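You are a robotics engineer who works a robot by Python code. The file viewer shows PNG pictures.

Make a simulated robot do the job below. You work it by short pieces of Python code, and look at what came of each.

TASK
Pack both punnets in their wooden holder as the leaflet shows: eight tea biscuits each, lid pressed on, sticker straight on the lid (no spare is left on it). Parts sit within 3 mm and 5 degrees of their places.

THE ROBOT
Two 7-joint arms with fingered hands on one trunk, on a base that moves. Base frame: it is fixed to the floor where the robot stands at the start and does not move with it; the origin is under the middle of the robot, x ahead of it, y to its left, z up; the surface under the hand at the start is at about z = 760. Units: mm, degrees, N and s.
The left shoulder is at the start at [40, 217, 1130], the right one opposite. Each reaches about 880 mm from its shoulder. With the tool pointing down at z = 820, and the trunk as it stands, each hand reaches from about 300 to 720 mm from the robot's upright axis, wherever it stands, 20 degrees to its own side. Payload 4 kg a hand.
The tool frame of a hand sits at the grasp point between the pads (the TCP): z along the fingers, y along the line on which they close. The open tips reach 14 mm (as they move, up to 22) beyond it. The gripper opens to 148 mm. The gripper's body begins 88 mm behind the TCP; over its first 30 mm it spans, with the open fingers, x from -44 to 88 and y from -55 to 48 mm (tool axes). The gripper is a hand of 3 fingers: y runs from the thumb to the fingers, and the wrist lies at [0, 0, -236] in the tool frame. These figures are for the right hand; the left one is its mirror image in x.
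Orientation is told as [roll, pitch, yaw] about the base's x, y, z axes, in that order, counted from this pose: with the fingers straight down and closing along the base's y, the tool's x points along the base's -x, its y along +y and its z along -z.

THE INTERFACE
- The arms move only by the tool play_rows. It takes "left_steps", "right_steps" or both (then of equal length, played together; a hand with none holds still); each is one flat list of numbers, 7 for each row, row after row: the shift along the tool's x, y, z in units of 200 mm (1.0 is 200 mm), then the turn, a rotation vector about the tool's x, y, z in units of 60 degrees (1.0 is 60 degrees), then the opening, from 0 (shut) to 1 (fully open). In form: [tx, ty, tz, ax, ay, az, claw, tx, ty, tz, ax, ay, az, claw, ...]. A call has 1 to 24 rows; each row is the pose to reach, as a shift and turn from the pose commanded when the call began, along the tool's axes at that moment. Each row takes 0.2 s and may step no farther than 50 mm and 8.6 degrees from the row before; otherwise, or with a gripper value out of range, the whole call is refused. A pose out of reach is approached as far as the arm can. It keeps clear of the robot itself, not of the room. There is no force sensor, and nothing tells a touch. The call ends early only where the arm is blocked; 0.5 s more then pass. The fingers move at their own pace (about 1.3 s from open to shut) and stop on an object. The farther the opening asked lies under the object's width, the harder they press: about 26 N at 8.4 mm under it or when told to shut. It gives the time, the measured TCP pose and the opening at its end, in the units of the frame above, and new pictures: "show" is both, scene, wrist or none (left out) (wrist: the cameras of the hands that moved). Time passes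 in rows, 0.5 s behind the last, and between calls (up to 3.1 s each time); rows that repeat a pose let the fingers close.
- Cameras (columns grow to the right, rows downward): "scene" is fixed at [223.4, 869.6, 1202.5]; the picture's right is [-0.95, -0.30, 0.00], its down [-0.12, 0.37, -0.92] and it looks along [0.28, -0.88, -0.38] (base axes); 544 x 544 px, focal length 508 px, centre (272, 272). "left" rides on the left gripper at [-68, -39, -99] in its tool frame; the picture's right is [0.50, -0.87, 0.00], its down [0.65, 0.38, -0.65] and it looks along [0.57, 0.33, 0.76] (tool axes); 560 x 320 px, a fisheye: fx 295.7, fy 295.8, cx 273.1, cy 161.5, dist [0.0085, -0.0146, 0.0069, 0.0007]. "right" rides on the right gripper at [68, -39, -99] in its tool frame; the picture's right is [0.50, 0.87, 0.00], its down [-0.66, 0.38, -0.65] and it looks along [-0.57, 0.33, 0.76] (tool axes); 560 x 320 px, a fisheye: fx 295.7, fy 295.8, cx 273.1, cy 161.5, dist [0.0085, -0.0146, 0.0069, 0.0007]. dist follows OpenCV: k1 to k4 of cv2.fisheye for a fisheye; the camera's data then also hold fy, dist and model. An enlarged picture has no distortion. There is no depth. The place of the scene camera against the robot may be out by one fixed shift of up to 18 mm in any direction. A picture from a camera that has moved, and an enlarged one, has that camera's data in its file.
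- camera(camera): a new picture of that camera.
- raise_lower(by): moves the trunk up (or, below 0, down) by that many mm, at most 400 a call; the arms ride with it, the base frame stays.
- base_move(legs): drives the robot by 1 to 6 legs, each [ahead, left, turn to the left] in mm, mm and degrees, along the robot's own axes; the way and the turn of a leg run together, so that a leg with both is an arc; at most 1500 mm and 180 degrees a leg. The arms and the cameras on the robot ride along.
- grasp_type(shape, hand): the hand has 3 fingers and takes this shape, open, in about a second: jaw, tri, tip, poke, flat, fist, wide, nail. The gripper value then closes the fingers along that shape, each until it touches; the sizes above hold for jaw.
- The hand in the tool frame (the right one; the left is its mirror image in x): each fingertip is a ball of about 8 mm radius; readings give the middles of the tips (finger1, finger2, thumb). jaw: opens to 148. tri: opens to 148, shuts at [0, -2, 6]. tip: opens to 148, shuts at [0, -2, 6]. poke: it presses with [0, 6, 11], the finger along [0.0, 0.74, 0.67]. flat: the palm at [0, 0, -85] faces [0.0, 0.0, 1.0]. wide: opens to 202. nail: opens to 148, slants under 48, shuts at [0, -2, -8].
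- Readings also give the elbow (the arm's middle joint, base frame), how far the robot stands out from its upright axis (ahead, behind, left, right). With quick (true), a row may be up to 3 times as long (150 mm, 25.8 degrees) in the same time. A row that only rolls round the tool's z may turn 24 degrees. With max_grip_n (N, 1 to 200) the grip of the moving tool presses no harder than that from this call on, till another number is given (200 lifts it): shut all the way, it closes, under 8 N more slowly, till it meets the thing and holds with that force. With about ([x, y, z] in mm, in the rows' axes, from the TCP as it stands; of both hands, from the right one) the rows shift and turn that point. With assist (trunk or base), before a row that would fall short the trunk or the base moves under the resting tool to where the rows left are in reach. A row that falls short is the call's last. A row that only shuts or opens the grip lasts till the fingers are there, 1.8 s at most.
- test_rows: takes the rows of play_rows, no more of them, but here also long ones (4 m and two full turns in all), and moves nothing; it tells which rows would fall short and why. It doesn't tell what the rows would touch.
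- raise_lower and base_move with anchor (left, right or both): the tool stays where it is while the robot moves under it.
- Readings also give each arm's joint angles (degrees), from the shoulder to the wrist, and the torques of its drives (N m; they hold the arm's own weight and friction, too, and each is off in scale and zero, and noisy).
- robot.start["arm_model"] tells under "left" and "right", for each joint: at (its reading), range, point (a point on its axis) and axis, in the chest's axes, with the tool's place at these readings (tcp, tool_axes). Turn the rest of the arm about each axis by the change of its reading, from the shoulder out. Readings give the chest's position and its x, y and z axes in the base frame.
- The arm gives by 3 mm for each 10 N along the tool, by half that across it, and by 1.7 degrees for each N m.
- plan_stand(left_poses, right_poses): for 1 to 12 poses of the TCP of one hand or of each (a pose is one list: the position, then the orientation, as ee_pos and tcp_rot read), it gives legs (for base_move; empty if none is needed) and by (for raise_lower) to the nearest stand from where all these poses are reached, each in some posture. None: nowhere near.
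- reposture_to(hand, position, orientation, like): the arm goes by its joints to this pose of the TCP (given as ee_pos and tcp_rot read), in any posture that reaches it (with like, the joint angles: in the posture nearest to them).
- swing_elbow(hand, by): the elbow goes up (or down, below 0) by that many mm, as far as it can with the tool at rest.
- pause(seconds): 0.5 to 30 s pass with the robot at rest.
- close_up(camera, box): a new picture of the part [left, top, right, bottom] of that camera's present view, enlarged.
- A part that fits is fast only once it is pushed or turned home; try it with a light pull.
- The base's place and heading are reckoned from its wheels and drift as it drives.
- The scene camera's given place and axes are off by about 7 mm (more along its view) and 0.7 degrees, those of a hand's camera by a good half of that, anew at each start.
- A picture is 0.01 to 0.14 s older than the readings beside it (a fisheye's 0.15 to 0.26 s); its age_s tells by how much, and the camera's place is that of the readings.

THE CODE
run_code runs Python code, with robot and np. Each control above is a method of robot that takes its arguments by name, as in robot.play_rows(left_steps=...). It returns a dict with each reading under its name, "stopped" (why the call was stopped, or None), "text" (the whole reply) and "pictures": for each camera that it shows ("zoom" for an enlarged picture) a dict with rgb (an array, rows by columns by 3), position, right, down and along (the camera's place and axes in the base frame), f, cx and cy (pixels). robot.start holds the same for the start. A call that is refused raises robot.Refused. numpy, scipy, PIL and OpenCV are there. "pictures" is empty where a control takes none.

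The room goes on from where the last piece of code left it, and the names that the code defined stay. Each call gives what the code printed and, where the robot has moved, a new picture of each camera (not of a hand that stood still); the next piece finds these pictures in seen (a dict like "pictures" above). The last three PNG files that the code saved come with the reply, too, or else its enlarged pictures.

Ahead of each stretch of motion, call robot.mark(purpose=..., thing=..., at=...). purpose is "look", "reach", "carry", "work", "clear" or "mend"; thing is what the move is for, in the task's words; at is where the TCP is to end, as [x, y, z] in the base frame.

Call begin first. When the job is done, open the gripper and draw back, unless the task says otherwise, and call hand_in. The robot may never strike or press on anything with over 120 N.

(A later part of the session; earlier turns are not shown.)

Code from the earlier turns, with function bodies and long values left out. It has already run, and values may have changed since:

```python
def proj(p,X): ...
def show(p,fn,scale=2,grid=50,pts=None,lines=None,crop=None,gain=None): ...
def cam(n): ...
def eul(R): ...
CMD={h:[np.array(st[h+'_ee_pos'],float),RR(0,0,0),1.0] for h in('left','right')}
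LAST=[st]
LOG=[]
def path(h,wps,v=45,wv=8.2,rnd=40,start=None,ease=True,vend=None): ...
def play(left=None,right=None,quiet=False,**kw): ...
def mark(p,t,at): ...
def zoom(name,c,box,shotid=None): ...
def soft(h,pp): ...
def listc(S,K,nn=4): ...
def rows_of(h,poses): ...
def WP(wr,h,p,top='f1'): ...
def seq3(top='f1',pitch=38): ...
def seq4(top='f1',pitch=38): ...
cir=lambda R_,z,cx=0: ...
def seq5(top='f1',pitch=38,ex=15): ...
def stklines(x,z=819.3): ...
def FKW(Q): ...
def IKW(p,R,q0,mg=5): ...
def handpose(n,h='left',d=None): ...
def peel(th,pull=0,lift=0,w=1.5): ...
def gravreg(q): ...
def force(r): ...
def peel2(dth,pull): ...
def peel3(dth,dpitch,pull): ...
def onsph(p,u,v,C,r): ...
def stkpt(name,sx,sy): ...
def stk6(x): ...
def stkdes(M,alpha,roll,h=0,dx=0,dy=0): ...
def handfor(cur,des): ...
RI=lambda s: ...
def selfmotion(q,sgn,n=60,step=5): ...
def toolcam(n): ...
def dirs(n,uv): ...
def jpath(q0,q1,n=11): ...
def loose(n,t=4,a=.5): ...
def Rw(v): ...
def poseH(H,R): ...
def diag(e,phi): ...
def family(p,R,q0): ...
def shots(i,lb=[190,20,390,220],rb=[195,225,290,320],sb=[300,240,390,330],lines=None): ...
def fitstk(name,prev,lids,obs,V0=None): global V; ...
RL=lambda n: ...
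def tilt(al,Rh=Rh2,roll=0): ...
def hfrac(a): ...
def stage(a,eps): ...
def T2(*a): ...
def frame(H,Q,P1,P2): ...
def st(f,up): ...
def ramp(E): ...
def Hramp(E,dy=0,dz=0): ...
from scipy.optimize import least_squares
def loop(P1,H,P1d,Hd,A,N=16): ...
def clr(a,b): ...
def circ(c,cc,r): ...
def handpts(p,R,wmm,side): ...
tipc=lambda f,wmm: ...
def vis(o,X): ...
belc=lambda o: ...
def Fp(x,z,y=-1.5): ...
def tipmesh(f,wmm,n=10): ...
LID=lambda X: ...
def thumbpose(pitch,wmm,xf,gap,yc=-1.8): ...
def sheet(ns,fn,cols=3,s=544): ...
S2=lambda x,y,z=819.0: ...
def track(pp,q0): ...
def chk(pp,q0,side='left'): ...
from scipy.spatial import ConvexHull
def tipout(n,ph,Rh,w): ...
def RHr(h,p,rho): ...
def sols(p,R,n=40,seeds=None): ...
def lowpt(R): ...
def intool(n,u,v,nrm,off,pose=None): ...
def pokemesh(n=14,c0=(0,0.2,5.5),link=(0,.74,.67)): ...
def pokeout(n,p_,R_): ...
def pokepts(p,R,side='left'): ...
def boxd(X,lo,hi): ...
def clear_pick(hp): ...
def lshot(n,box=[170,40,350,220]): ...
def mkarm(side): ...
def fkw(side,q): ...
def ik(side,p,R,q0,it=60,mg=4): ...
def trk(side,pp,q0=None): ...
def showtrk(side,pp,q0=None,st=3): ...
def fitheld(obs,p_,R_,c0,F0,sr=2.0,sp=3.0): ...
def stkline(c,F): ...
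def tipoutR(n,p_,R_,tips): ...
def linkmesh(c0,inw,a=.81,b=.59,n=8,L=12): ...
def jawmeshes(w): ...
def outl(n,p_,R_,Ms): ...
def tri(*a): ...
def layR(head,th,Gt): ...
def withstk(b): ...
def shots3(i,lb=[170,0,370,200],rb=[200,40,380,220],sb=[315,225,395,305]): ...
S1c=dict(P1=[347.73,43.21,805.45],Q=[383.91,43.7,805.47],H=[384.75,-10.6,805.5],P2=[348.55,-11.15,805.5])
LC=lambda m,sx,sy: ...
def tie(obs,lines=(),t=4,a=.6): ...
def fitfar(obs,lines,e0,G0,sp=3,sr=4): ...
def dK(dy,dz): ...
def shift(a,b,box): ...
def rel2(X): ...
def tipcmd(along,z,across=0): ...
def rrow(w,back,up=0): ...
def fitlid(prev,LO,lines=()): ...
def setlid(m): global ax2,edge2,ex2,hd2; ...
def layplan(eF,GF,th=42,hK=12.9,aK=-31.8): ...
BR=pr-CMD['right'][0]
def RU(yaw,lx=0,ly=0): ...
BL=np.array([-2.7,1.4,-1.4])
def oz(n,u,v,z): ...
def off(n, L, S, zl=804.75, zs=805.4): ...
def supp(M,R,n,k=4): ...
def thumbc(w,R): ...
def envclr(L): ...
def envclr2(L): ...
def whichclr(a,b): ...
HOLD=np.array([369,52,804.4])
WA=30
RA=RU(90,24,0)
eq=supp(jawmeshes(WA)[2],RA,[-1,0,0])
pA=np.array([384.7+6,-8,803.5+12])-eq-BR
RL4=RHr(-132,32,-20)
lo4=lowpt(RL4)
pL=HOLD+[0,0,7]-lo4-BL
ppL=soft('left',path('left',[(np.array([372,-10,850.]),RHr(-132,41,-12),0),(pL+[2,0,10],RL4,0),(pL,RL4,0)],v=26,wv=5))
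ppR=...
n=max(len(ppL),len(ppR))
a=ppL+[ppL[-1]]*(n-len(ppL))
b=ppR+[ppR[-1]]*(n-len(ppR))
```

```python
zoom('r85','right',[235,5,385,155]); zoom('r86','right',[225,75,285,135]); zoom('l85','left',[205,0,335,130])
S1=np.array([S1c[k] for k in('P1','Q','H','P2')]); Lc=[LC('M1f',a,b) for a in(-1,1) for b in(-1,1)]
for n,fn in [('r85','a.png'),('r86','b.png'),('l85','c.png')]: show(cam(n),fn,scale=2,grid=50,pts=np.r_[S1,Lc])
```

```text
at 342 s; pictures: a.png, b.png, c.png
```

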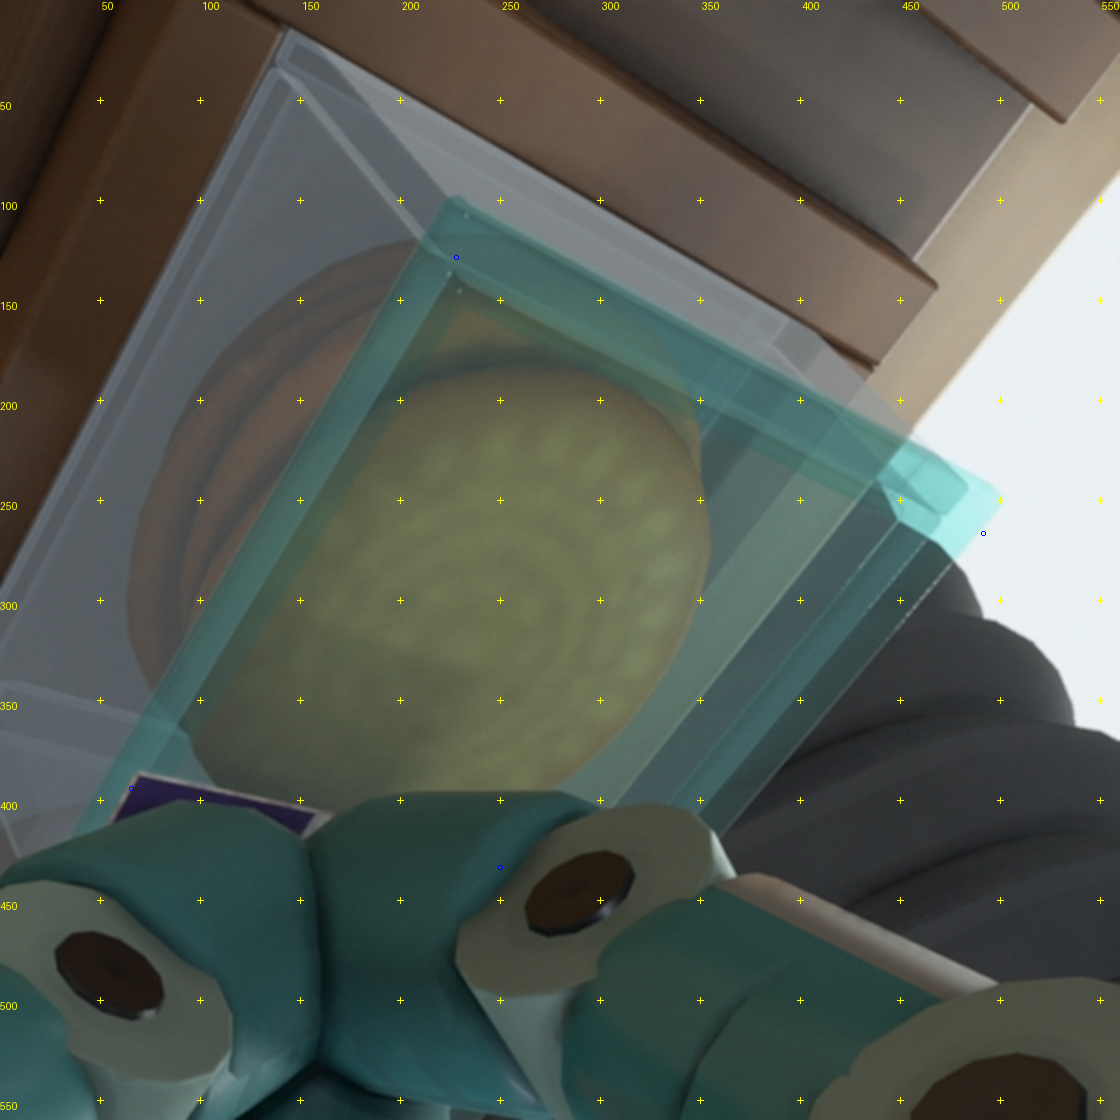

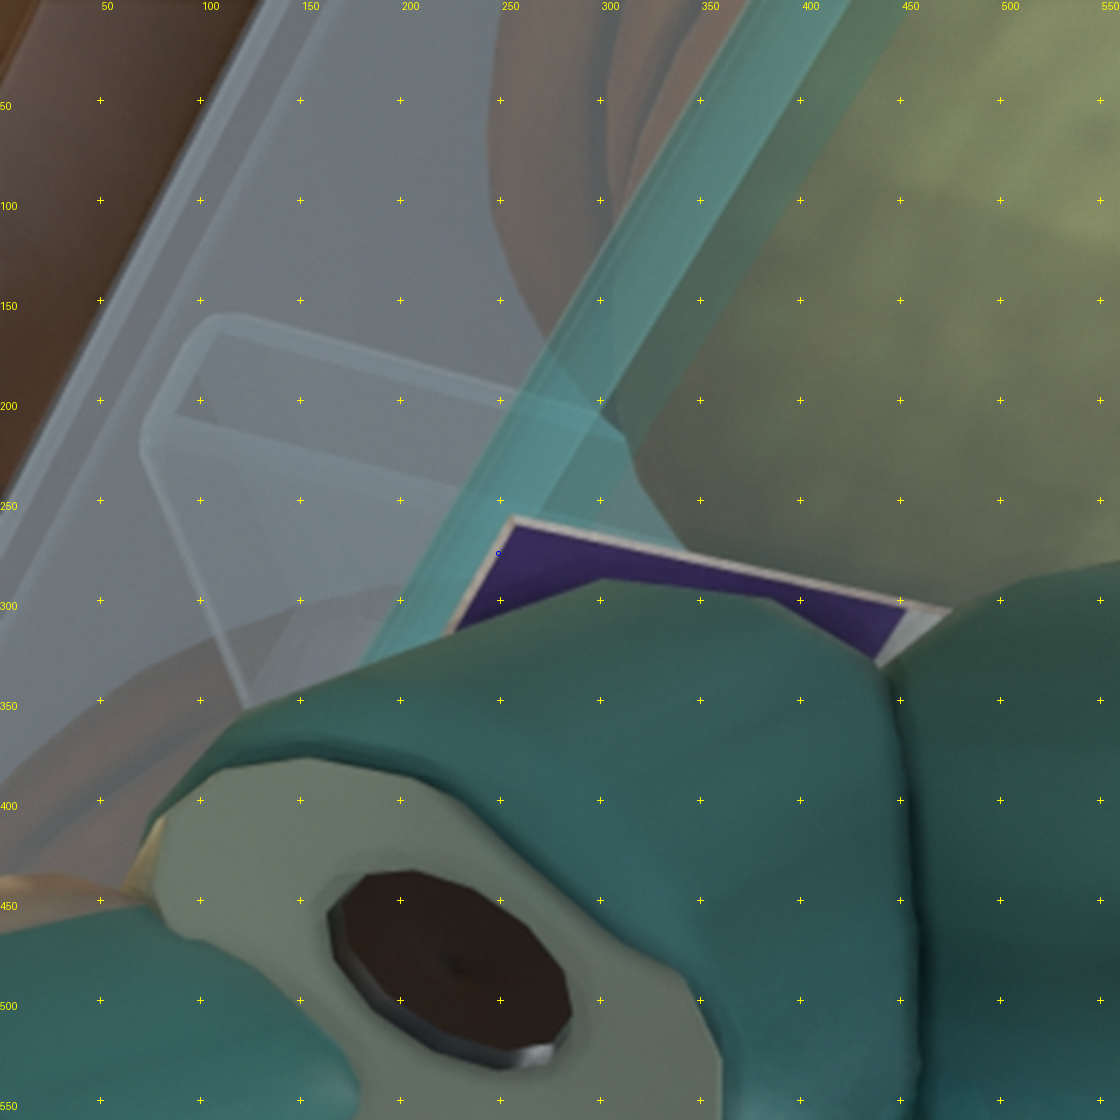

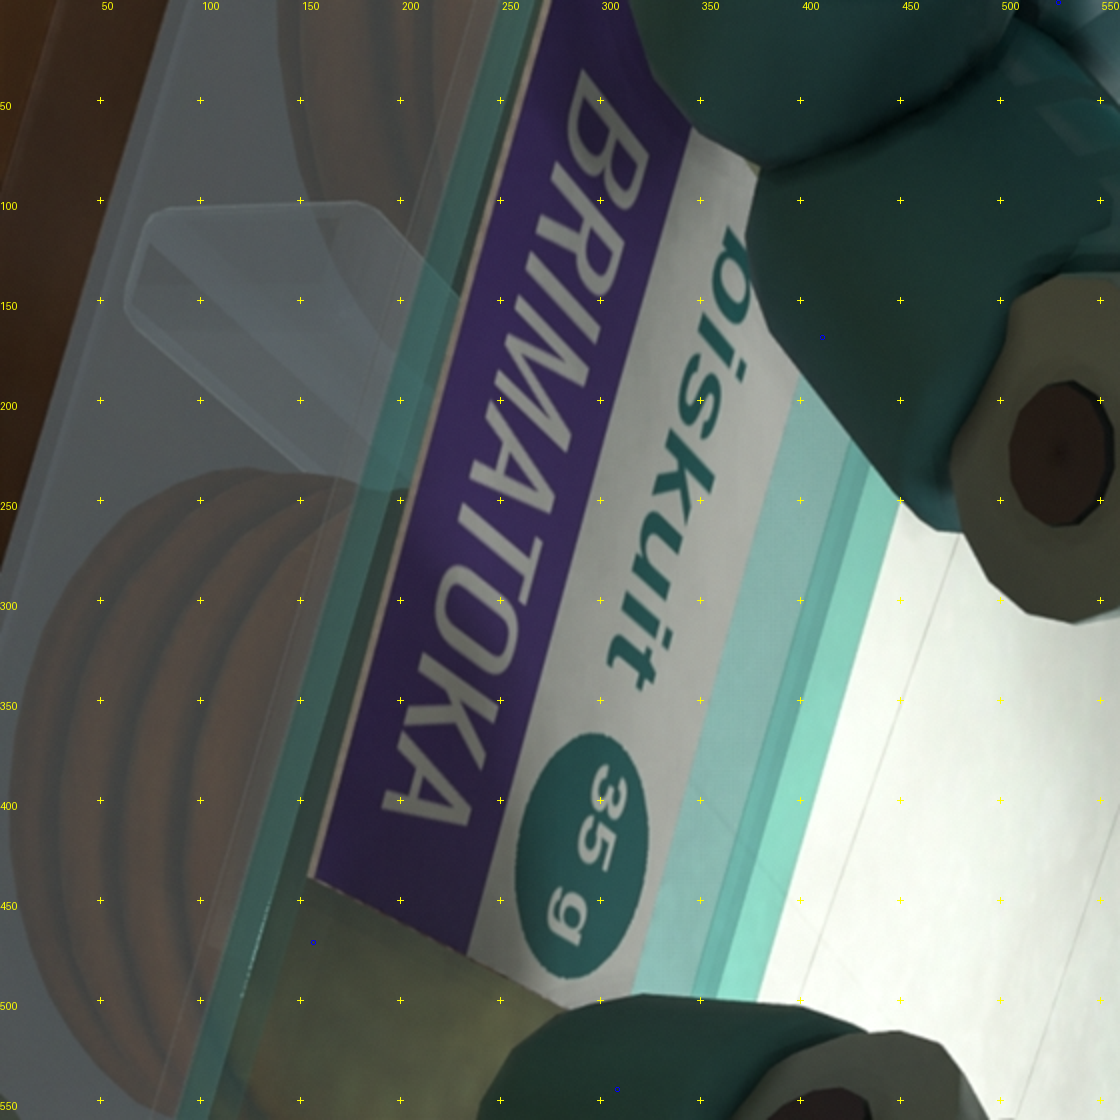

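```python
def fitshift(obs,lines=(),sp=4.):
    def f(x):
        r=[]
        for n,X,u,v in obs:
            c=cam(n); k=np.linalg.norm(np.array(X)-c['position'])/c['f']; r+=list((proj(c,np.array(X)+x)[0]-[u/2,v/2])*k/.25)
        for n,A,B,u,v in lines:
            c=cam(n); k=np.linalg.norm(np.array(A)-c['position'])/c['f']; q=proj(c,np.array([A,B])+x); dd=q[1]-q[0]; dd/=np.linalg.norm(dd); e=np.array([u/2,v/2])-q[0]; r.append((dd[0]*e[1]-dd[1]*e[0])*k/.25)
        return np.r_[r,x/sp]
    s=least_squares(f,np.zeros(3)); print('shift',s.x.round(2),'res mm',(s.fun[:-3]*.25).round(2)); return s.x
Hc=np.array(S1c['H']); Qc=np.array(S1c['Q']); P1c=np.array(S1c['P1']); P2c=np.array(S1c['P2'])
pur=lambda A,B:A+(B-A)*0.41
dR=fitshift([('r85',LC('M1f',1,-1),465,210),('r85',LC('M1f',-1,-1),1001,492),('r86',Hc,517,525),('r84',LC('M1f',1,1),43,703)],[('r84',P1c,Qc,390,592)])
print('purple frac', [round(float(np.linalg.norm(oz('r86',907,610,805.5+dR[2])-oz('r86',517,525,805.5+dR[2]))),2)])
dL=fitshift([('l85',Qc,314,877),('l84',LC('M1f',-1,1),618,706),('l84',LC('M1f',1,1),300,563)],[('l85',P1c,P2c,632,990),('l85',P1c,P2c,800,380),('l85',Hc,Qc,549,5)])
pr,Rr=handpose('r85','right',np.zeros(6)); pl,Rl=handpose('l85')
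print('right TCP in lid frame',pr-dR,'bias',pr-dR-CMD['right'][0],eul(Rr)); print('left',pl-dL,'bias',pl-dL-CMD['left'][0],'tip low',pl-dL+lowpt(Rl))
```

```text
shift [ 1.51 -2.78  0.95] res mm [ 0.3   0.09  0.34  1.11 -0.35 -0.95 -0.35 -0.34 -0.01]
purple frac [15.72]
shift [-0.3  -4.86 -1.3 ] res mm [ 0.47 -1.1  -0.4  -1.17 -0.06  2.28  0.07  0.2   0.21]
right TCP in lid frame [378.75  -4.36 829.72] bias [-1.66  3.14 -2.52] [23.82 -0.08 89.42]
left [372.95  61.64 823.77] bias [-0.6   5.03 -0.28] tip low [371.18  55.63 812.5 ]
at 342 s; pictures: none, as the robot has not moved
```

```python
BR=np.array([-1.2,2.0,-2.2]); BL=np.array([-0.6,4.0,-0.3])
pl0=CMD['left'][0].copy(); fw=np.array([np.cos(np.radians(-132)),np.sin(np.radians(-132)),0])
tch=pl0+[-2,-2.5,-8.1]
ppL=[(pl0+[-1.5,-2,-4],RL4,0),(tch+[0,0,.5],RL4,0),(tch+fw*1.0+[0,0,-3],RL4,0),(tch+fw*2+[0,0,-6],RL4,0),(tch+fw*2.7+[0,0,-8],RL4,0),(tch+fw*2.7+[0,0,-8],RL4,0)]
p0=CMD['right'][0].copy(); p1=np.array([388.2,-8,805.8])-eq-BR; print(p0,p1)
ppR=[(p0+[0,-.5,0],RA,15/148),(p0+[0,-1,-1],RA,30/148),(p0*.7+p1*.3,RA,30/148),(p0*.3+p1*.7,RA,30/148),(p1,RA,30/148),(p1,RA,30/148)]
mark('mend','sticker 1',p1)
r=play(left=ppL,right=ppR)
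print(r['left_joint torques'],r['right_joint torques'])
shots3('87',lb=[190,0,390,200],rb=[190,60,350,220],sb=[295,255,375,335])
```

```text
[380.41  -7.5  832.24] [378.44 -10.   822.68]
left t 343.7 pos [370.9, 54.8, 815.2] err [1.15 2.7  7.25] rot [-57.0, 16.9, -31.5] w 0.0 tips [[-17.0, 9.0, -32.8], [16.1, 9.3, -32.6], [0.0, -1.9, 6.1]] q [44.6, 60.6, -71.7, 119.3, -83.8, 42.1, -48.5] elb [530.2, 476.0, 989.9]
right t 343.7 pos [376.6, -12.2, 822.0] err [-1.84 -2.2  -0.68] rot [24.0, -0.1, 90.0] w 30.5 tips [[20.6, 11.7, 5.5], [-18.7, 11.2, 5.9], [-0.3, -23.5, 5.5]] q [95.6, -13.0, -120.3, 66.9, -91.3, 102.3, -5.4] elb [235.4, -114.7, 1146.5]
[6.94, 4.02, 0.74, -1.11, -1.47, -0.06, -0.01] [12.51, 0.15, 5.16, -2.7, 0.02, 0.24, -0.05]
at 344 s; pictures: scene, right, left, a.png, b.png, c.png
```

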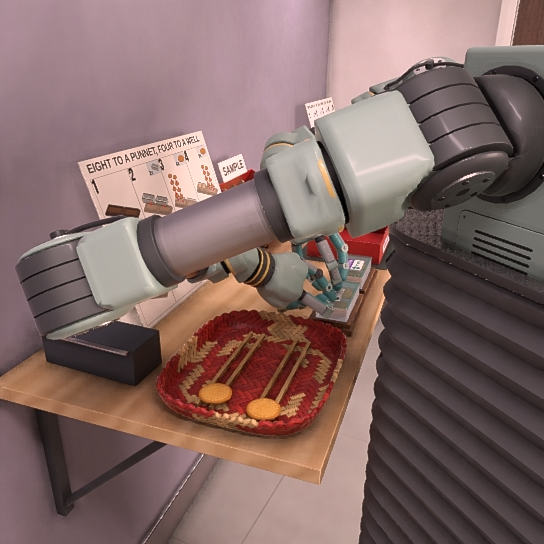

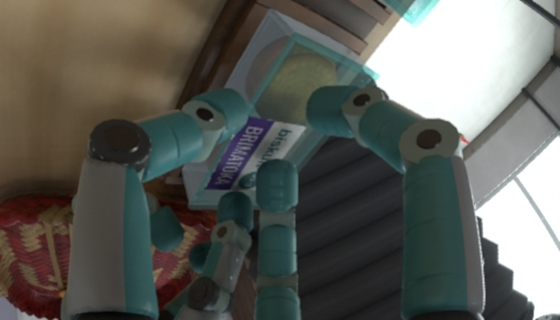

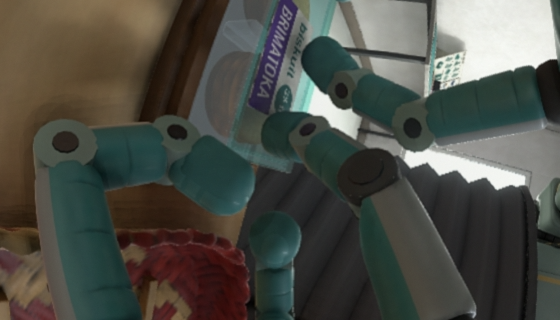

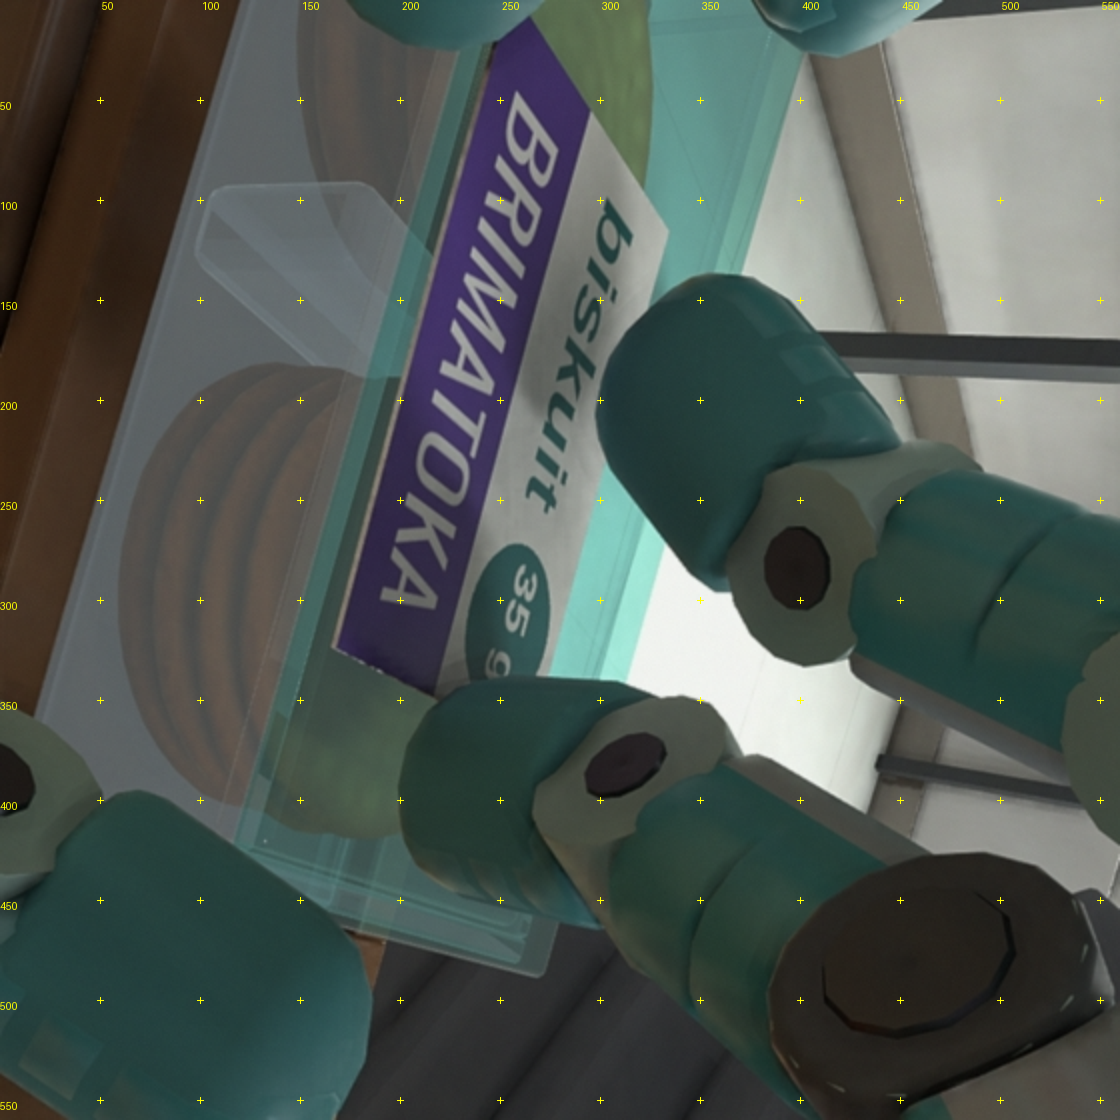

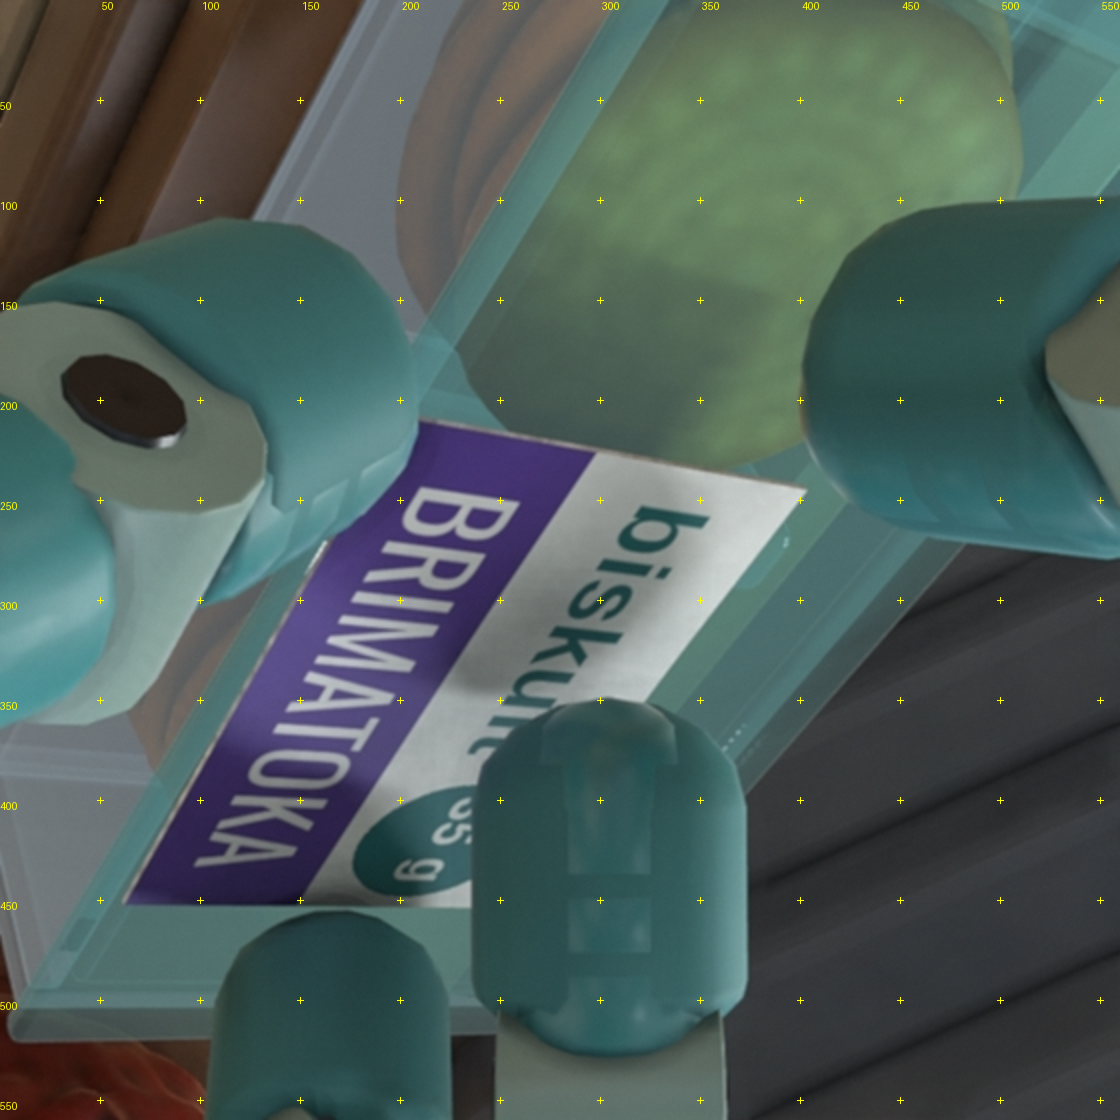

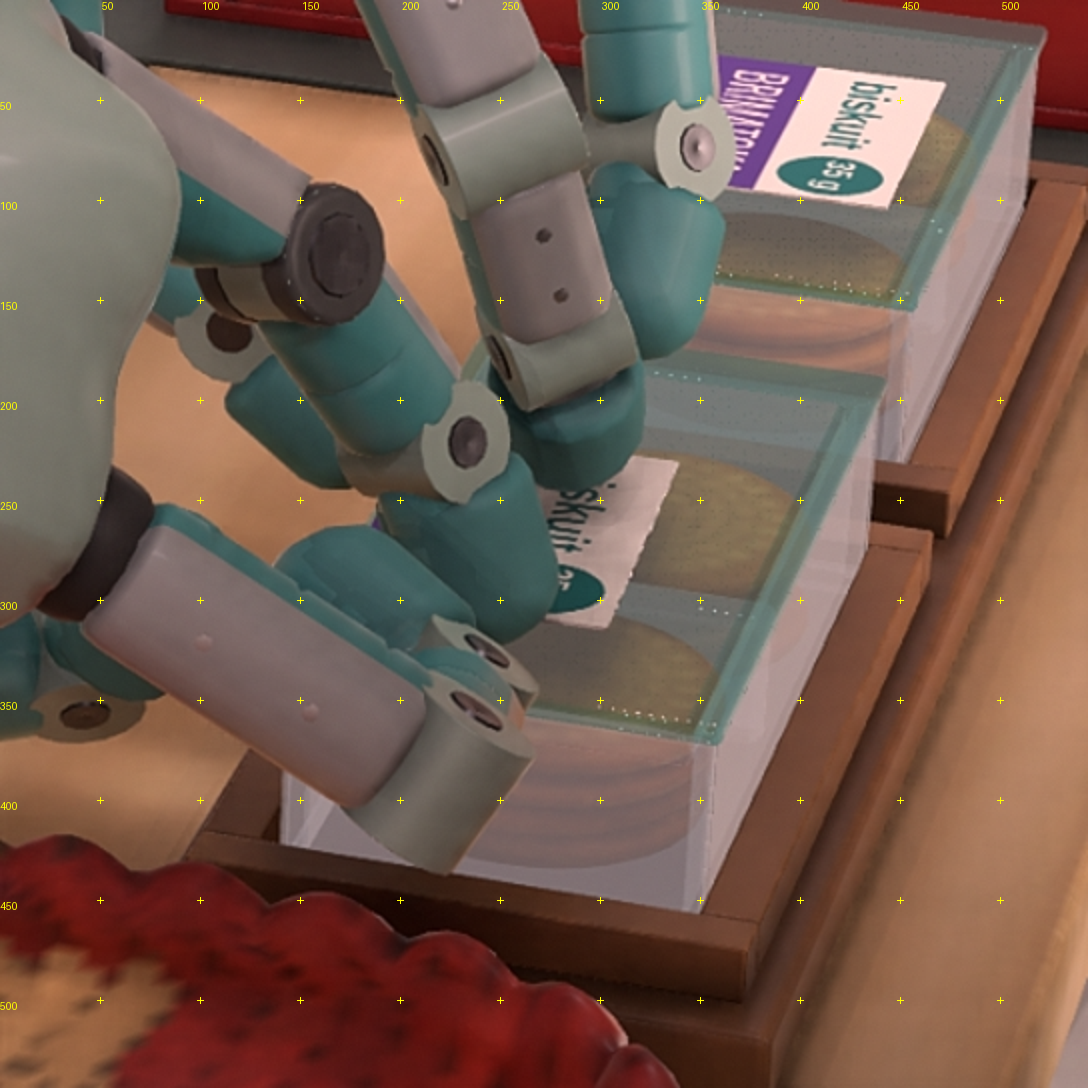

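```python
print('purple w', np.linalg.norm(oz('l81',593,138,805.4)-oz('l81',416,67,805.4)), np.linalg.norm(oz('l81',790,215,805.4)-oz('l81',416,67,805.4)))
pur=lambda A,B:A+(B-A)*0.44
dR=fitshift([('r87',P2c,806,491),('r87',Qc,126,903),('r87',pur(Hc,P2c),596,454),('r87',pur(Qc,P1c),301,904)],[('r87',Hc,P2c,425,423),('r87',Hc,Qc,330,541)])
pr,Rr=handpose('r87','right',np.zeros(6)); pr=pr-dR
print('right TCP',pr,'bias',pr-CMD['right'][0],eul(Rr))
def meshes_read(r,side='right'):
    t=np.array(r[side+'_fingertips']); ds=[np.array([.866,.5,0]),np.array([-.866,.5,0]),np.array([0,-1.,0])]
    return [linkmesh(t[0],-ds[0]),linkmesh(t[1],-ds[1]),linkmesh(t[2],-ds[2],.6,.8)]
Ms=meshes_read(LAST[0]); print('thumb -x',pr+supp(Ms[2],Rr,[-1,0,0]),'low',pr+supp(Ms[2],Rr,[0,0,-1]),'fingers low',pr+supp(Ms[0],Rr,[0,0,-1]),pr+supp(Ms[1],Rr,[0,0,-1]))
show(cam('r87'),'a.png',lines=outl('r87',pr+dR,Rr,Ms),pts=S1+dR)
dL=fitshift([('l87',Qc,336,647),('l87',P2c,669,231),('l87',pur(Hc,P2c),591,108),('l87',pur(Qc,P1c),435,693)],[('l87',Hc,Qc,497,45)])
show(cam('l87'),'b.png',lines=outl('l87',pr+dL,Rr,Ms),pts=S1+dL)
show(cam('s87'),'c.png',lines=outl('s87',pr,Rr,Ms),pts=S1)
```

```text
purple w 15.933003917384037 36.29638757365378
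shift [-0.16 -1.34 -0.77] res mm [-0.16 -0.05  0.14  0.04  0.03 -0.12 -0.31  0.1   0.13  0.34]
right TCP [376.47  -8.97 822.82] bias [-1.96  1.03  0.14] [23.85 -0.03 89.5 ]
thumb -x [388.14  -8.76 808.42] low [398.14  -8.84 796.69] fingers low [360.8  -32.03 811.91] [361.49  12.47 811.37]
shift [ 1.2  -1.97  1.27] res mm [ 0.14 -0.2  -0.01 -0.04 -0.03  0.04 -0.03  0.23 -0.06]
at 344 s; pictures: a.png, b.png, c.png
```

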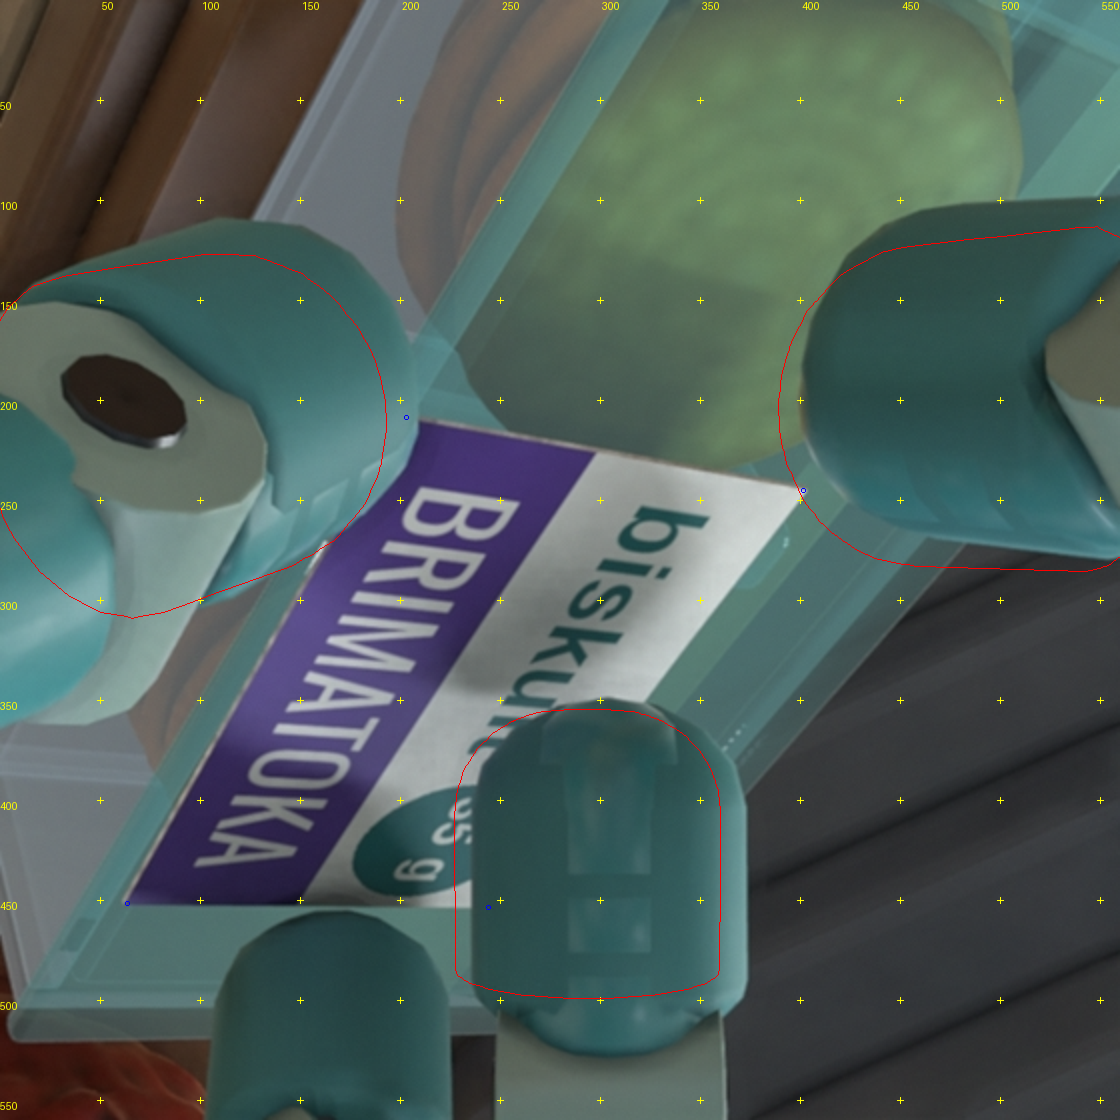

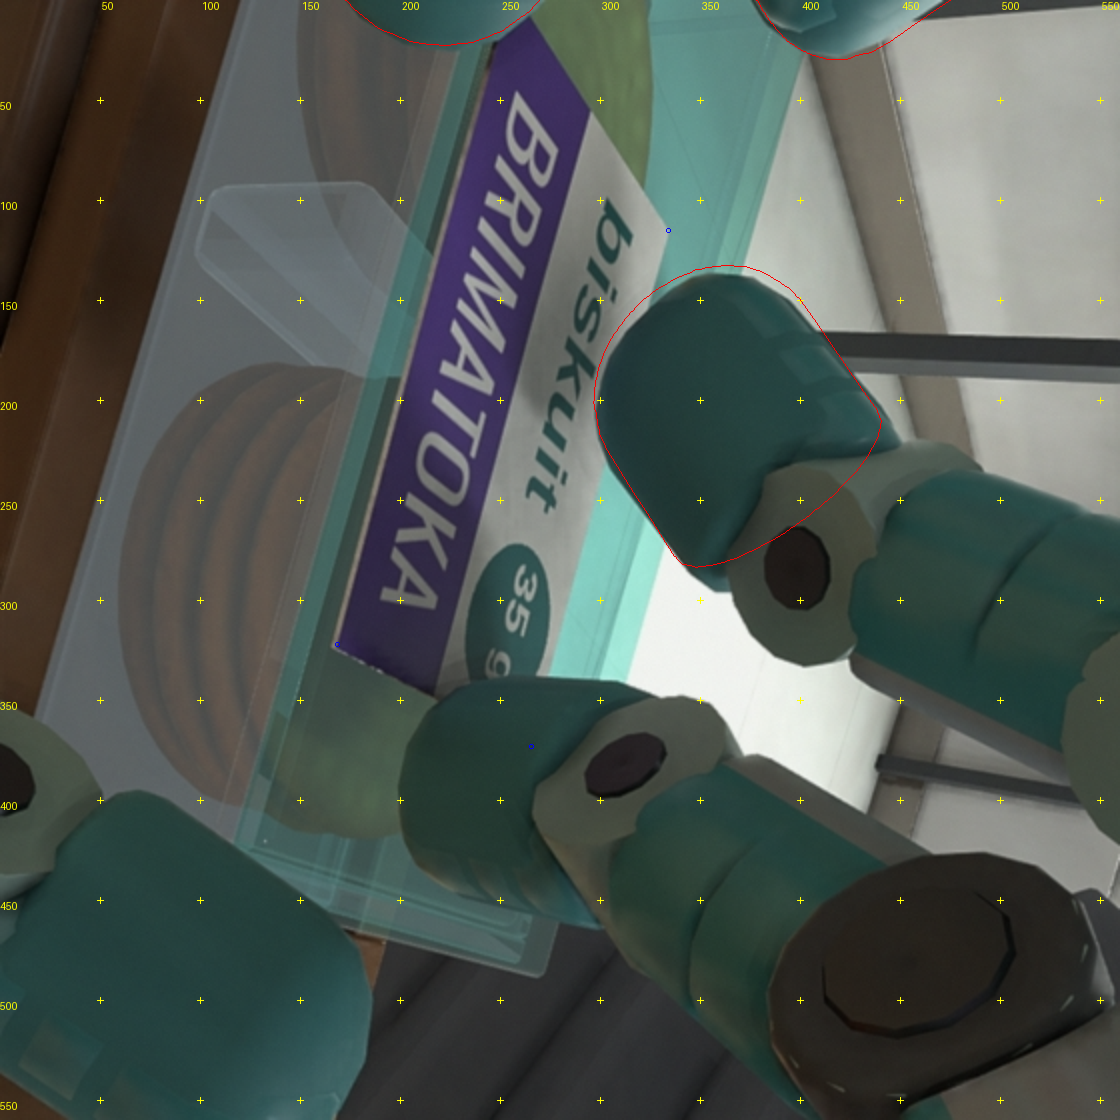

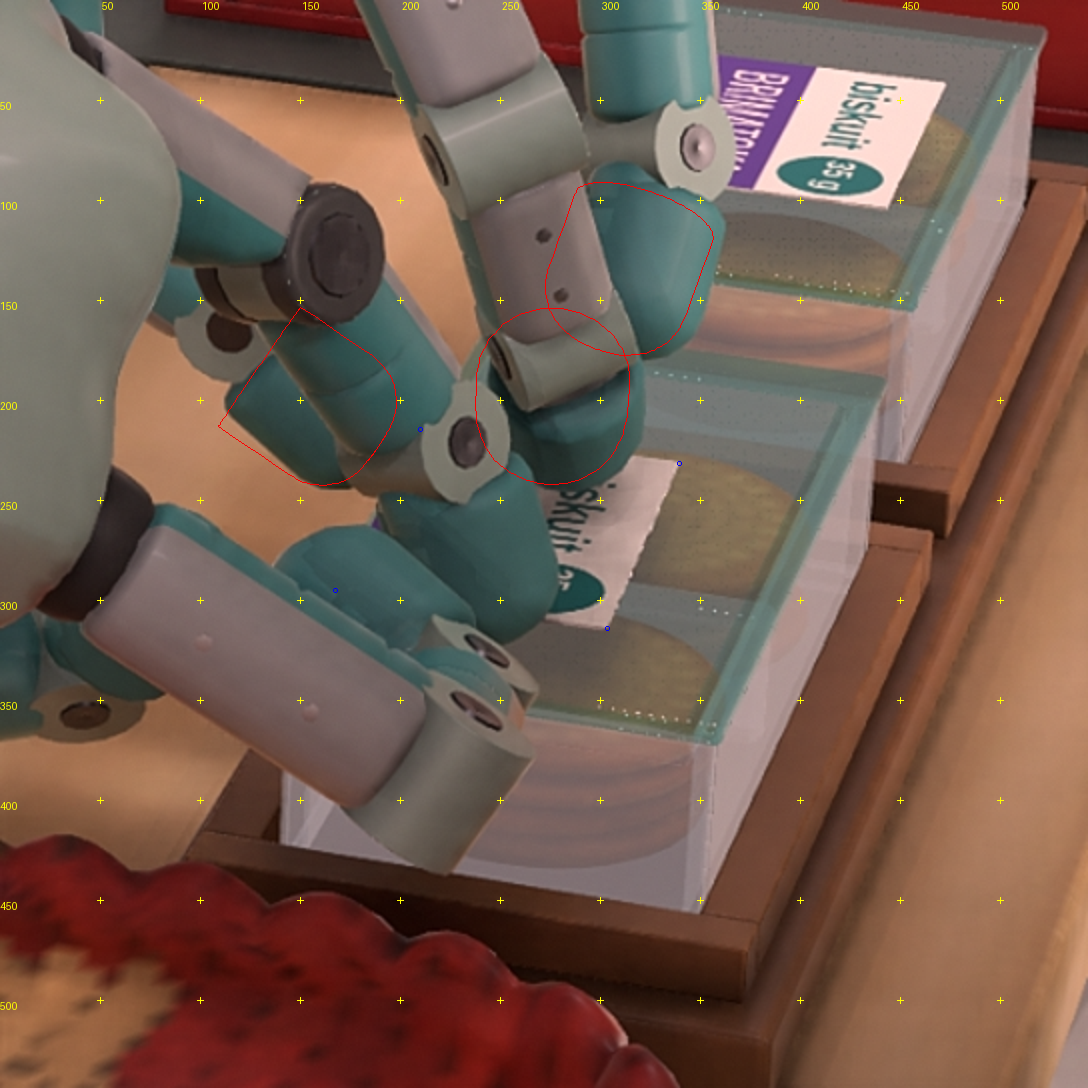

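```python
def sdist(c,X,pts):
    q=proj(c,X); h=ConvexHull(q); E=h.equations; k=np.linalg.norm(X.mean(0)-c['position'])/c['f']
    return [(E[:,:2]@(np.array(p_)/2)+E[:,2]).max()*k for p_ in pts]
def fithand(p0,R,Ms,obs,sh):
    def f(x):
        r=[]
        for n,i,pts in obs: r+=[d/(.5 if n[0]=='s' else .3) for d in sdist(cam(n),Ms[i]@R.T+p0+x+sh.get(n[0],0),pts)]
        return np.r_[r,x/4]
    s=least_squares(f,np.zeros(3),diff_step=None,x_scale=1); print('dx',s.x.round(2),'res',s.fun[:-3].round(1)); return p0+s.x
obs=[('r87',2,[(230,218),(305,226),(380,280),(420,390),(400,470),(340,530)]),('r87',0,[(803,400),(830,290),(930,208),(850,500),(930,535)]),('r87',1,[(472,900),(747,900),(605,697)]),
('l87',2,[(380,22),(450,50),(520,25)]),('l87',1,[(597,410),(620,330),(720,273),(800,305),(650,535)]),('l87',0,[(835,55)]),
('s87',2,[(270,455),(340,489)]),('s87',1,[(570,489),(644,410)]),('s87',0,[(660,358),(715,290)])]
pr2=fithand(pr,Rr,Ms,obs,{'r':dR,'l':dL})
DRT=Rr.T@(pr2-pr); print('tool-frame correction',DRT)
print('thumb -x',pr2+supp(Ms[2],Rr,[-1,0,0]),'low',pr2+supp(Ms[2],Rr,[0,0,-1]),'fingers low',pr2+supp(Ms[0],Rr,[0,0,-1]),pr2+supp(Ms[1],Rr,[0,0,-1]),'bias',pr2-CMD['right'][0])
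print('thumb ball centre',pr2+Rr@np.array(LAST[0]['right_fingertips'][2]))
pl,Rl=handpose('l87'); print('left low',pl-dL+lowpt(Rl)+Rl@[0.3,-2.3,0.2], 'ball',pl-dL+Rl@np.array(LAST[0]['left_fingertips'][2]))
```

```text
dx [-2.14 -1.45 -1.52] res [ 2.6  2.1  1.3  0.5  0.   0.2  0.9  0.4  3.   0.5 -0.3  2.3  0.9 -3.2 -1.7  0.9  1.  -0.7 -2.1 -3.3 -0.2  3.7 -2.  -0.7 -1.2 -0.9 -0.4 -1.   0.1]
tool-frame correction [1.47 1.34 2.25]
thumb -x [385.99 -10.21 806.91] low [396.   -10.3  795.17] fingers low [358.66 -33.48 810.4 ] [359.35  11.02 809.85] bias [-4.11 -0.42 -1.38]
thumb ball centre [393.6  -10.28 806.77]
left low [366.13  50.17 804.13] ball [364.92  52.59 811.84]
at 344 s; pictures: none, as the robot has not moved
```

```python
p0=CMD['right'][0].copy(); W=30/148
ppR=[(p0+[0.3,1.5,-2.2],RA,W),(p0+[0,2.6,-3.7],RA,W),(p0+[-2.5,2.7,-3.7],RA,W),(p0+[-5.1,2.7,-3.7],RA,W)]
mark('mend','sticker 1',ppR[-1][0])
r=play(right=ppR); print(r['right_joint torques'],r['left_ee_pos'])
def look(i,rb=[200,70,320,190],lb=[220,0,340,120],sb=[305,265,365,325]): shots3(i,lb=lb,rb=rb,sb=sb)
look('88')
```

```text
right t 345.1 pos [374.2, -9.0, 819.5] err [ 0.86 -1.7   0.52] rot [23.8, 0.0, 89.9] w 31.7 tips [[20.6, 11.7, 5.5], [-18.7, 11.2, 5.9], [0.4, -24.9, 6.4]] q [95.4, -12.6, -120.0, 68.6, -91.5, 101.4, -3.6] elb [233.5, -119.2, 1151.3]
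[12.66, 0.7, 4.8, -0.78, 0.18, 0.54, 0.05] [370.7, 53.6, 815.2]
at 345 s; pictures: scene, right, a.png, b.png, c.png
```

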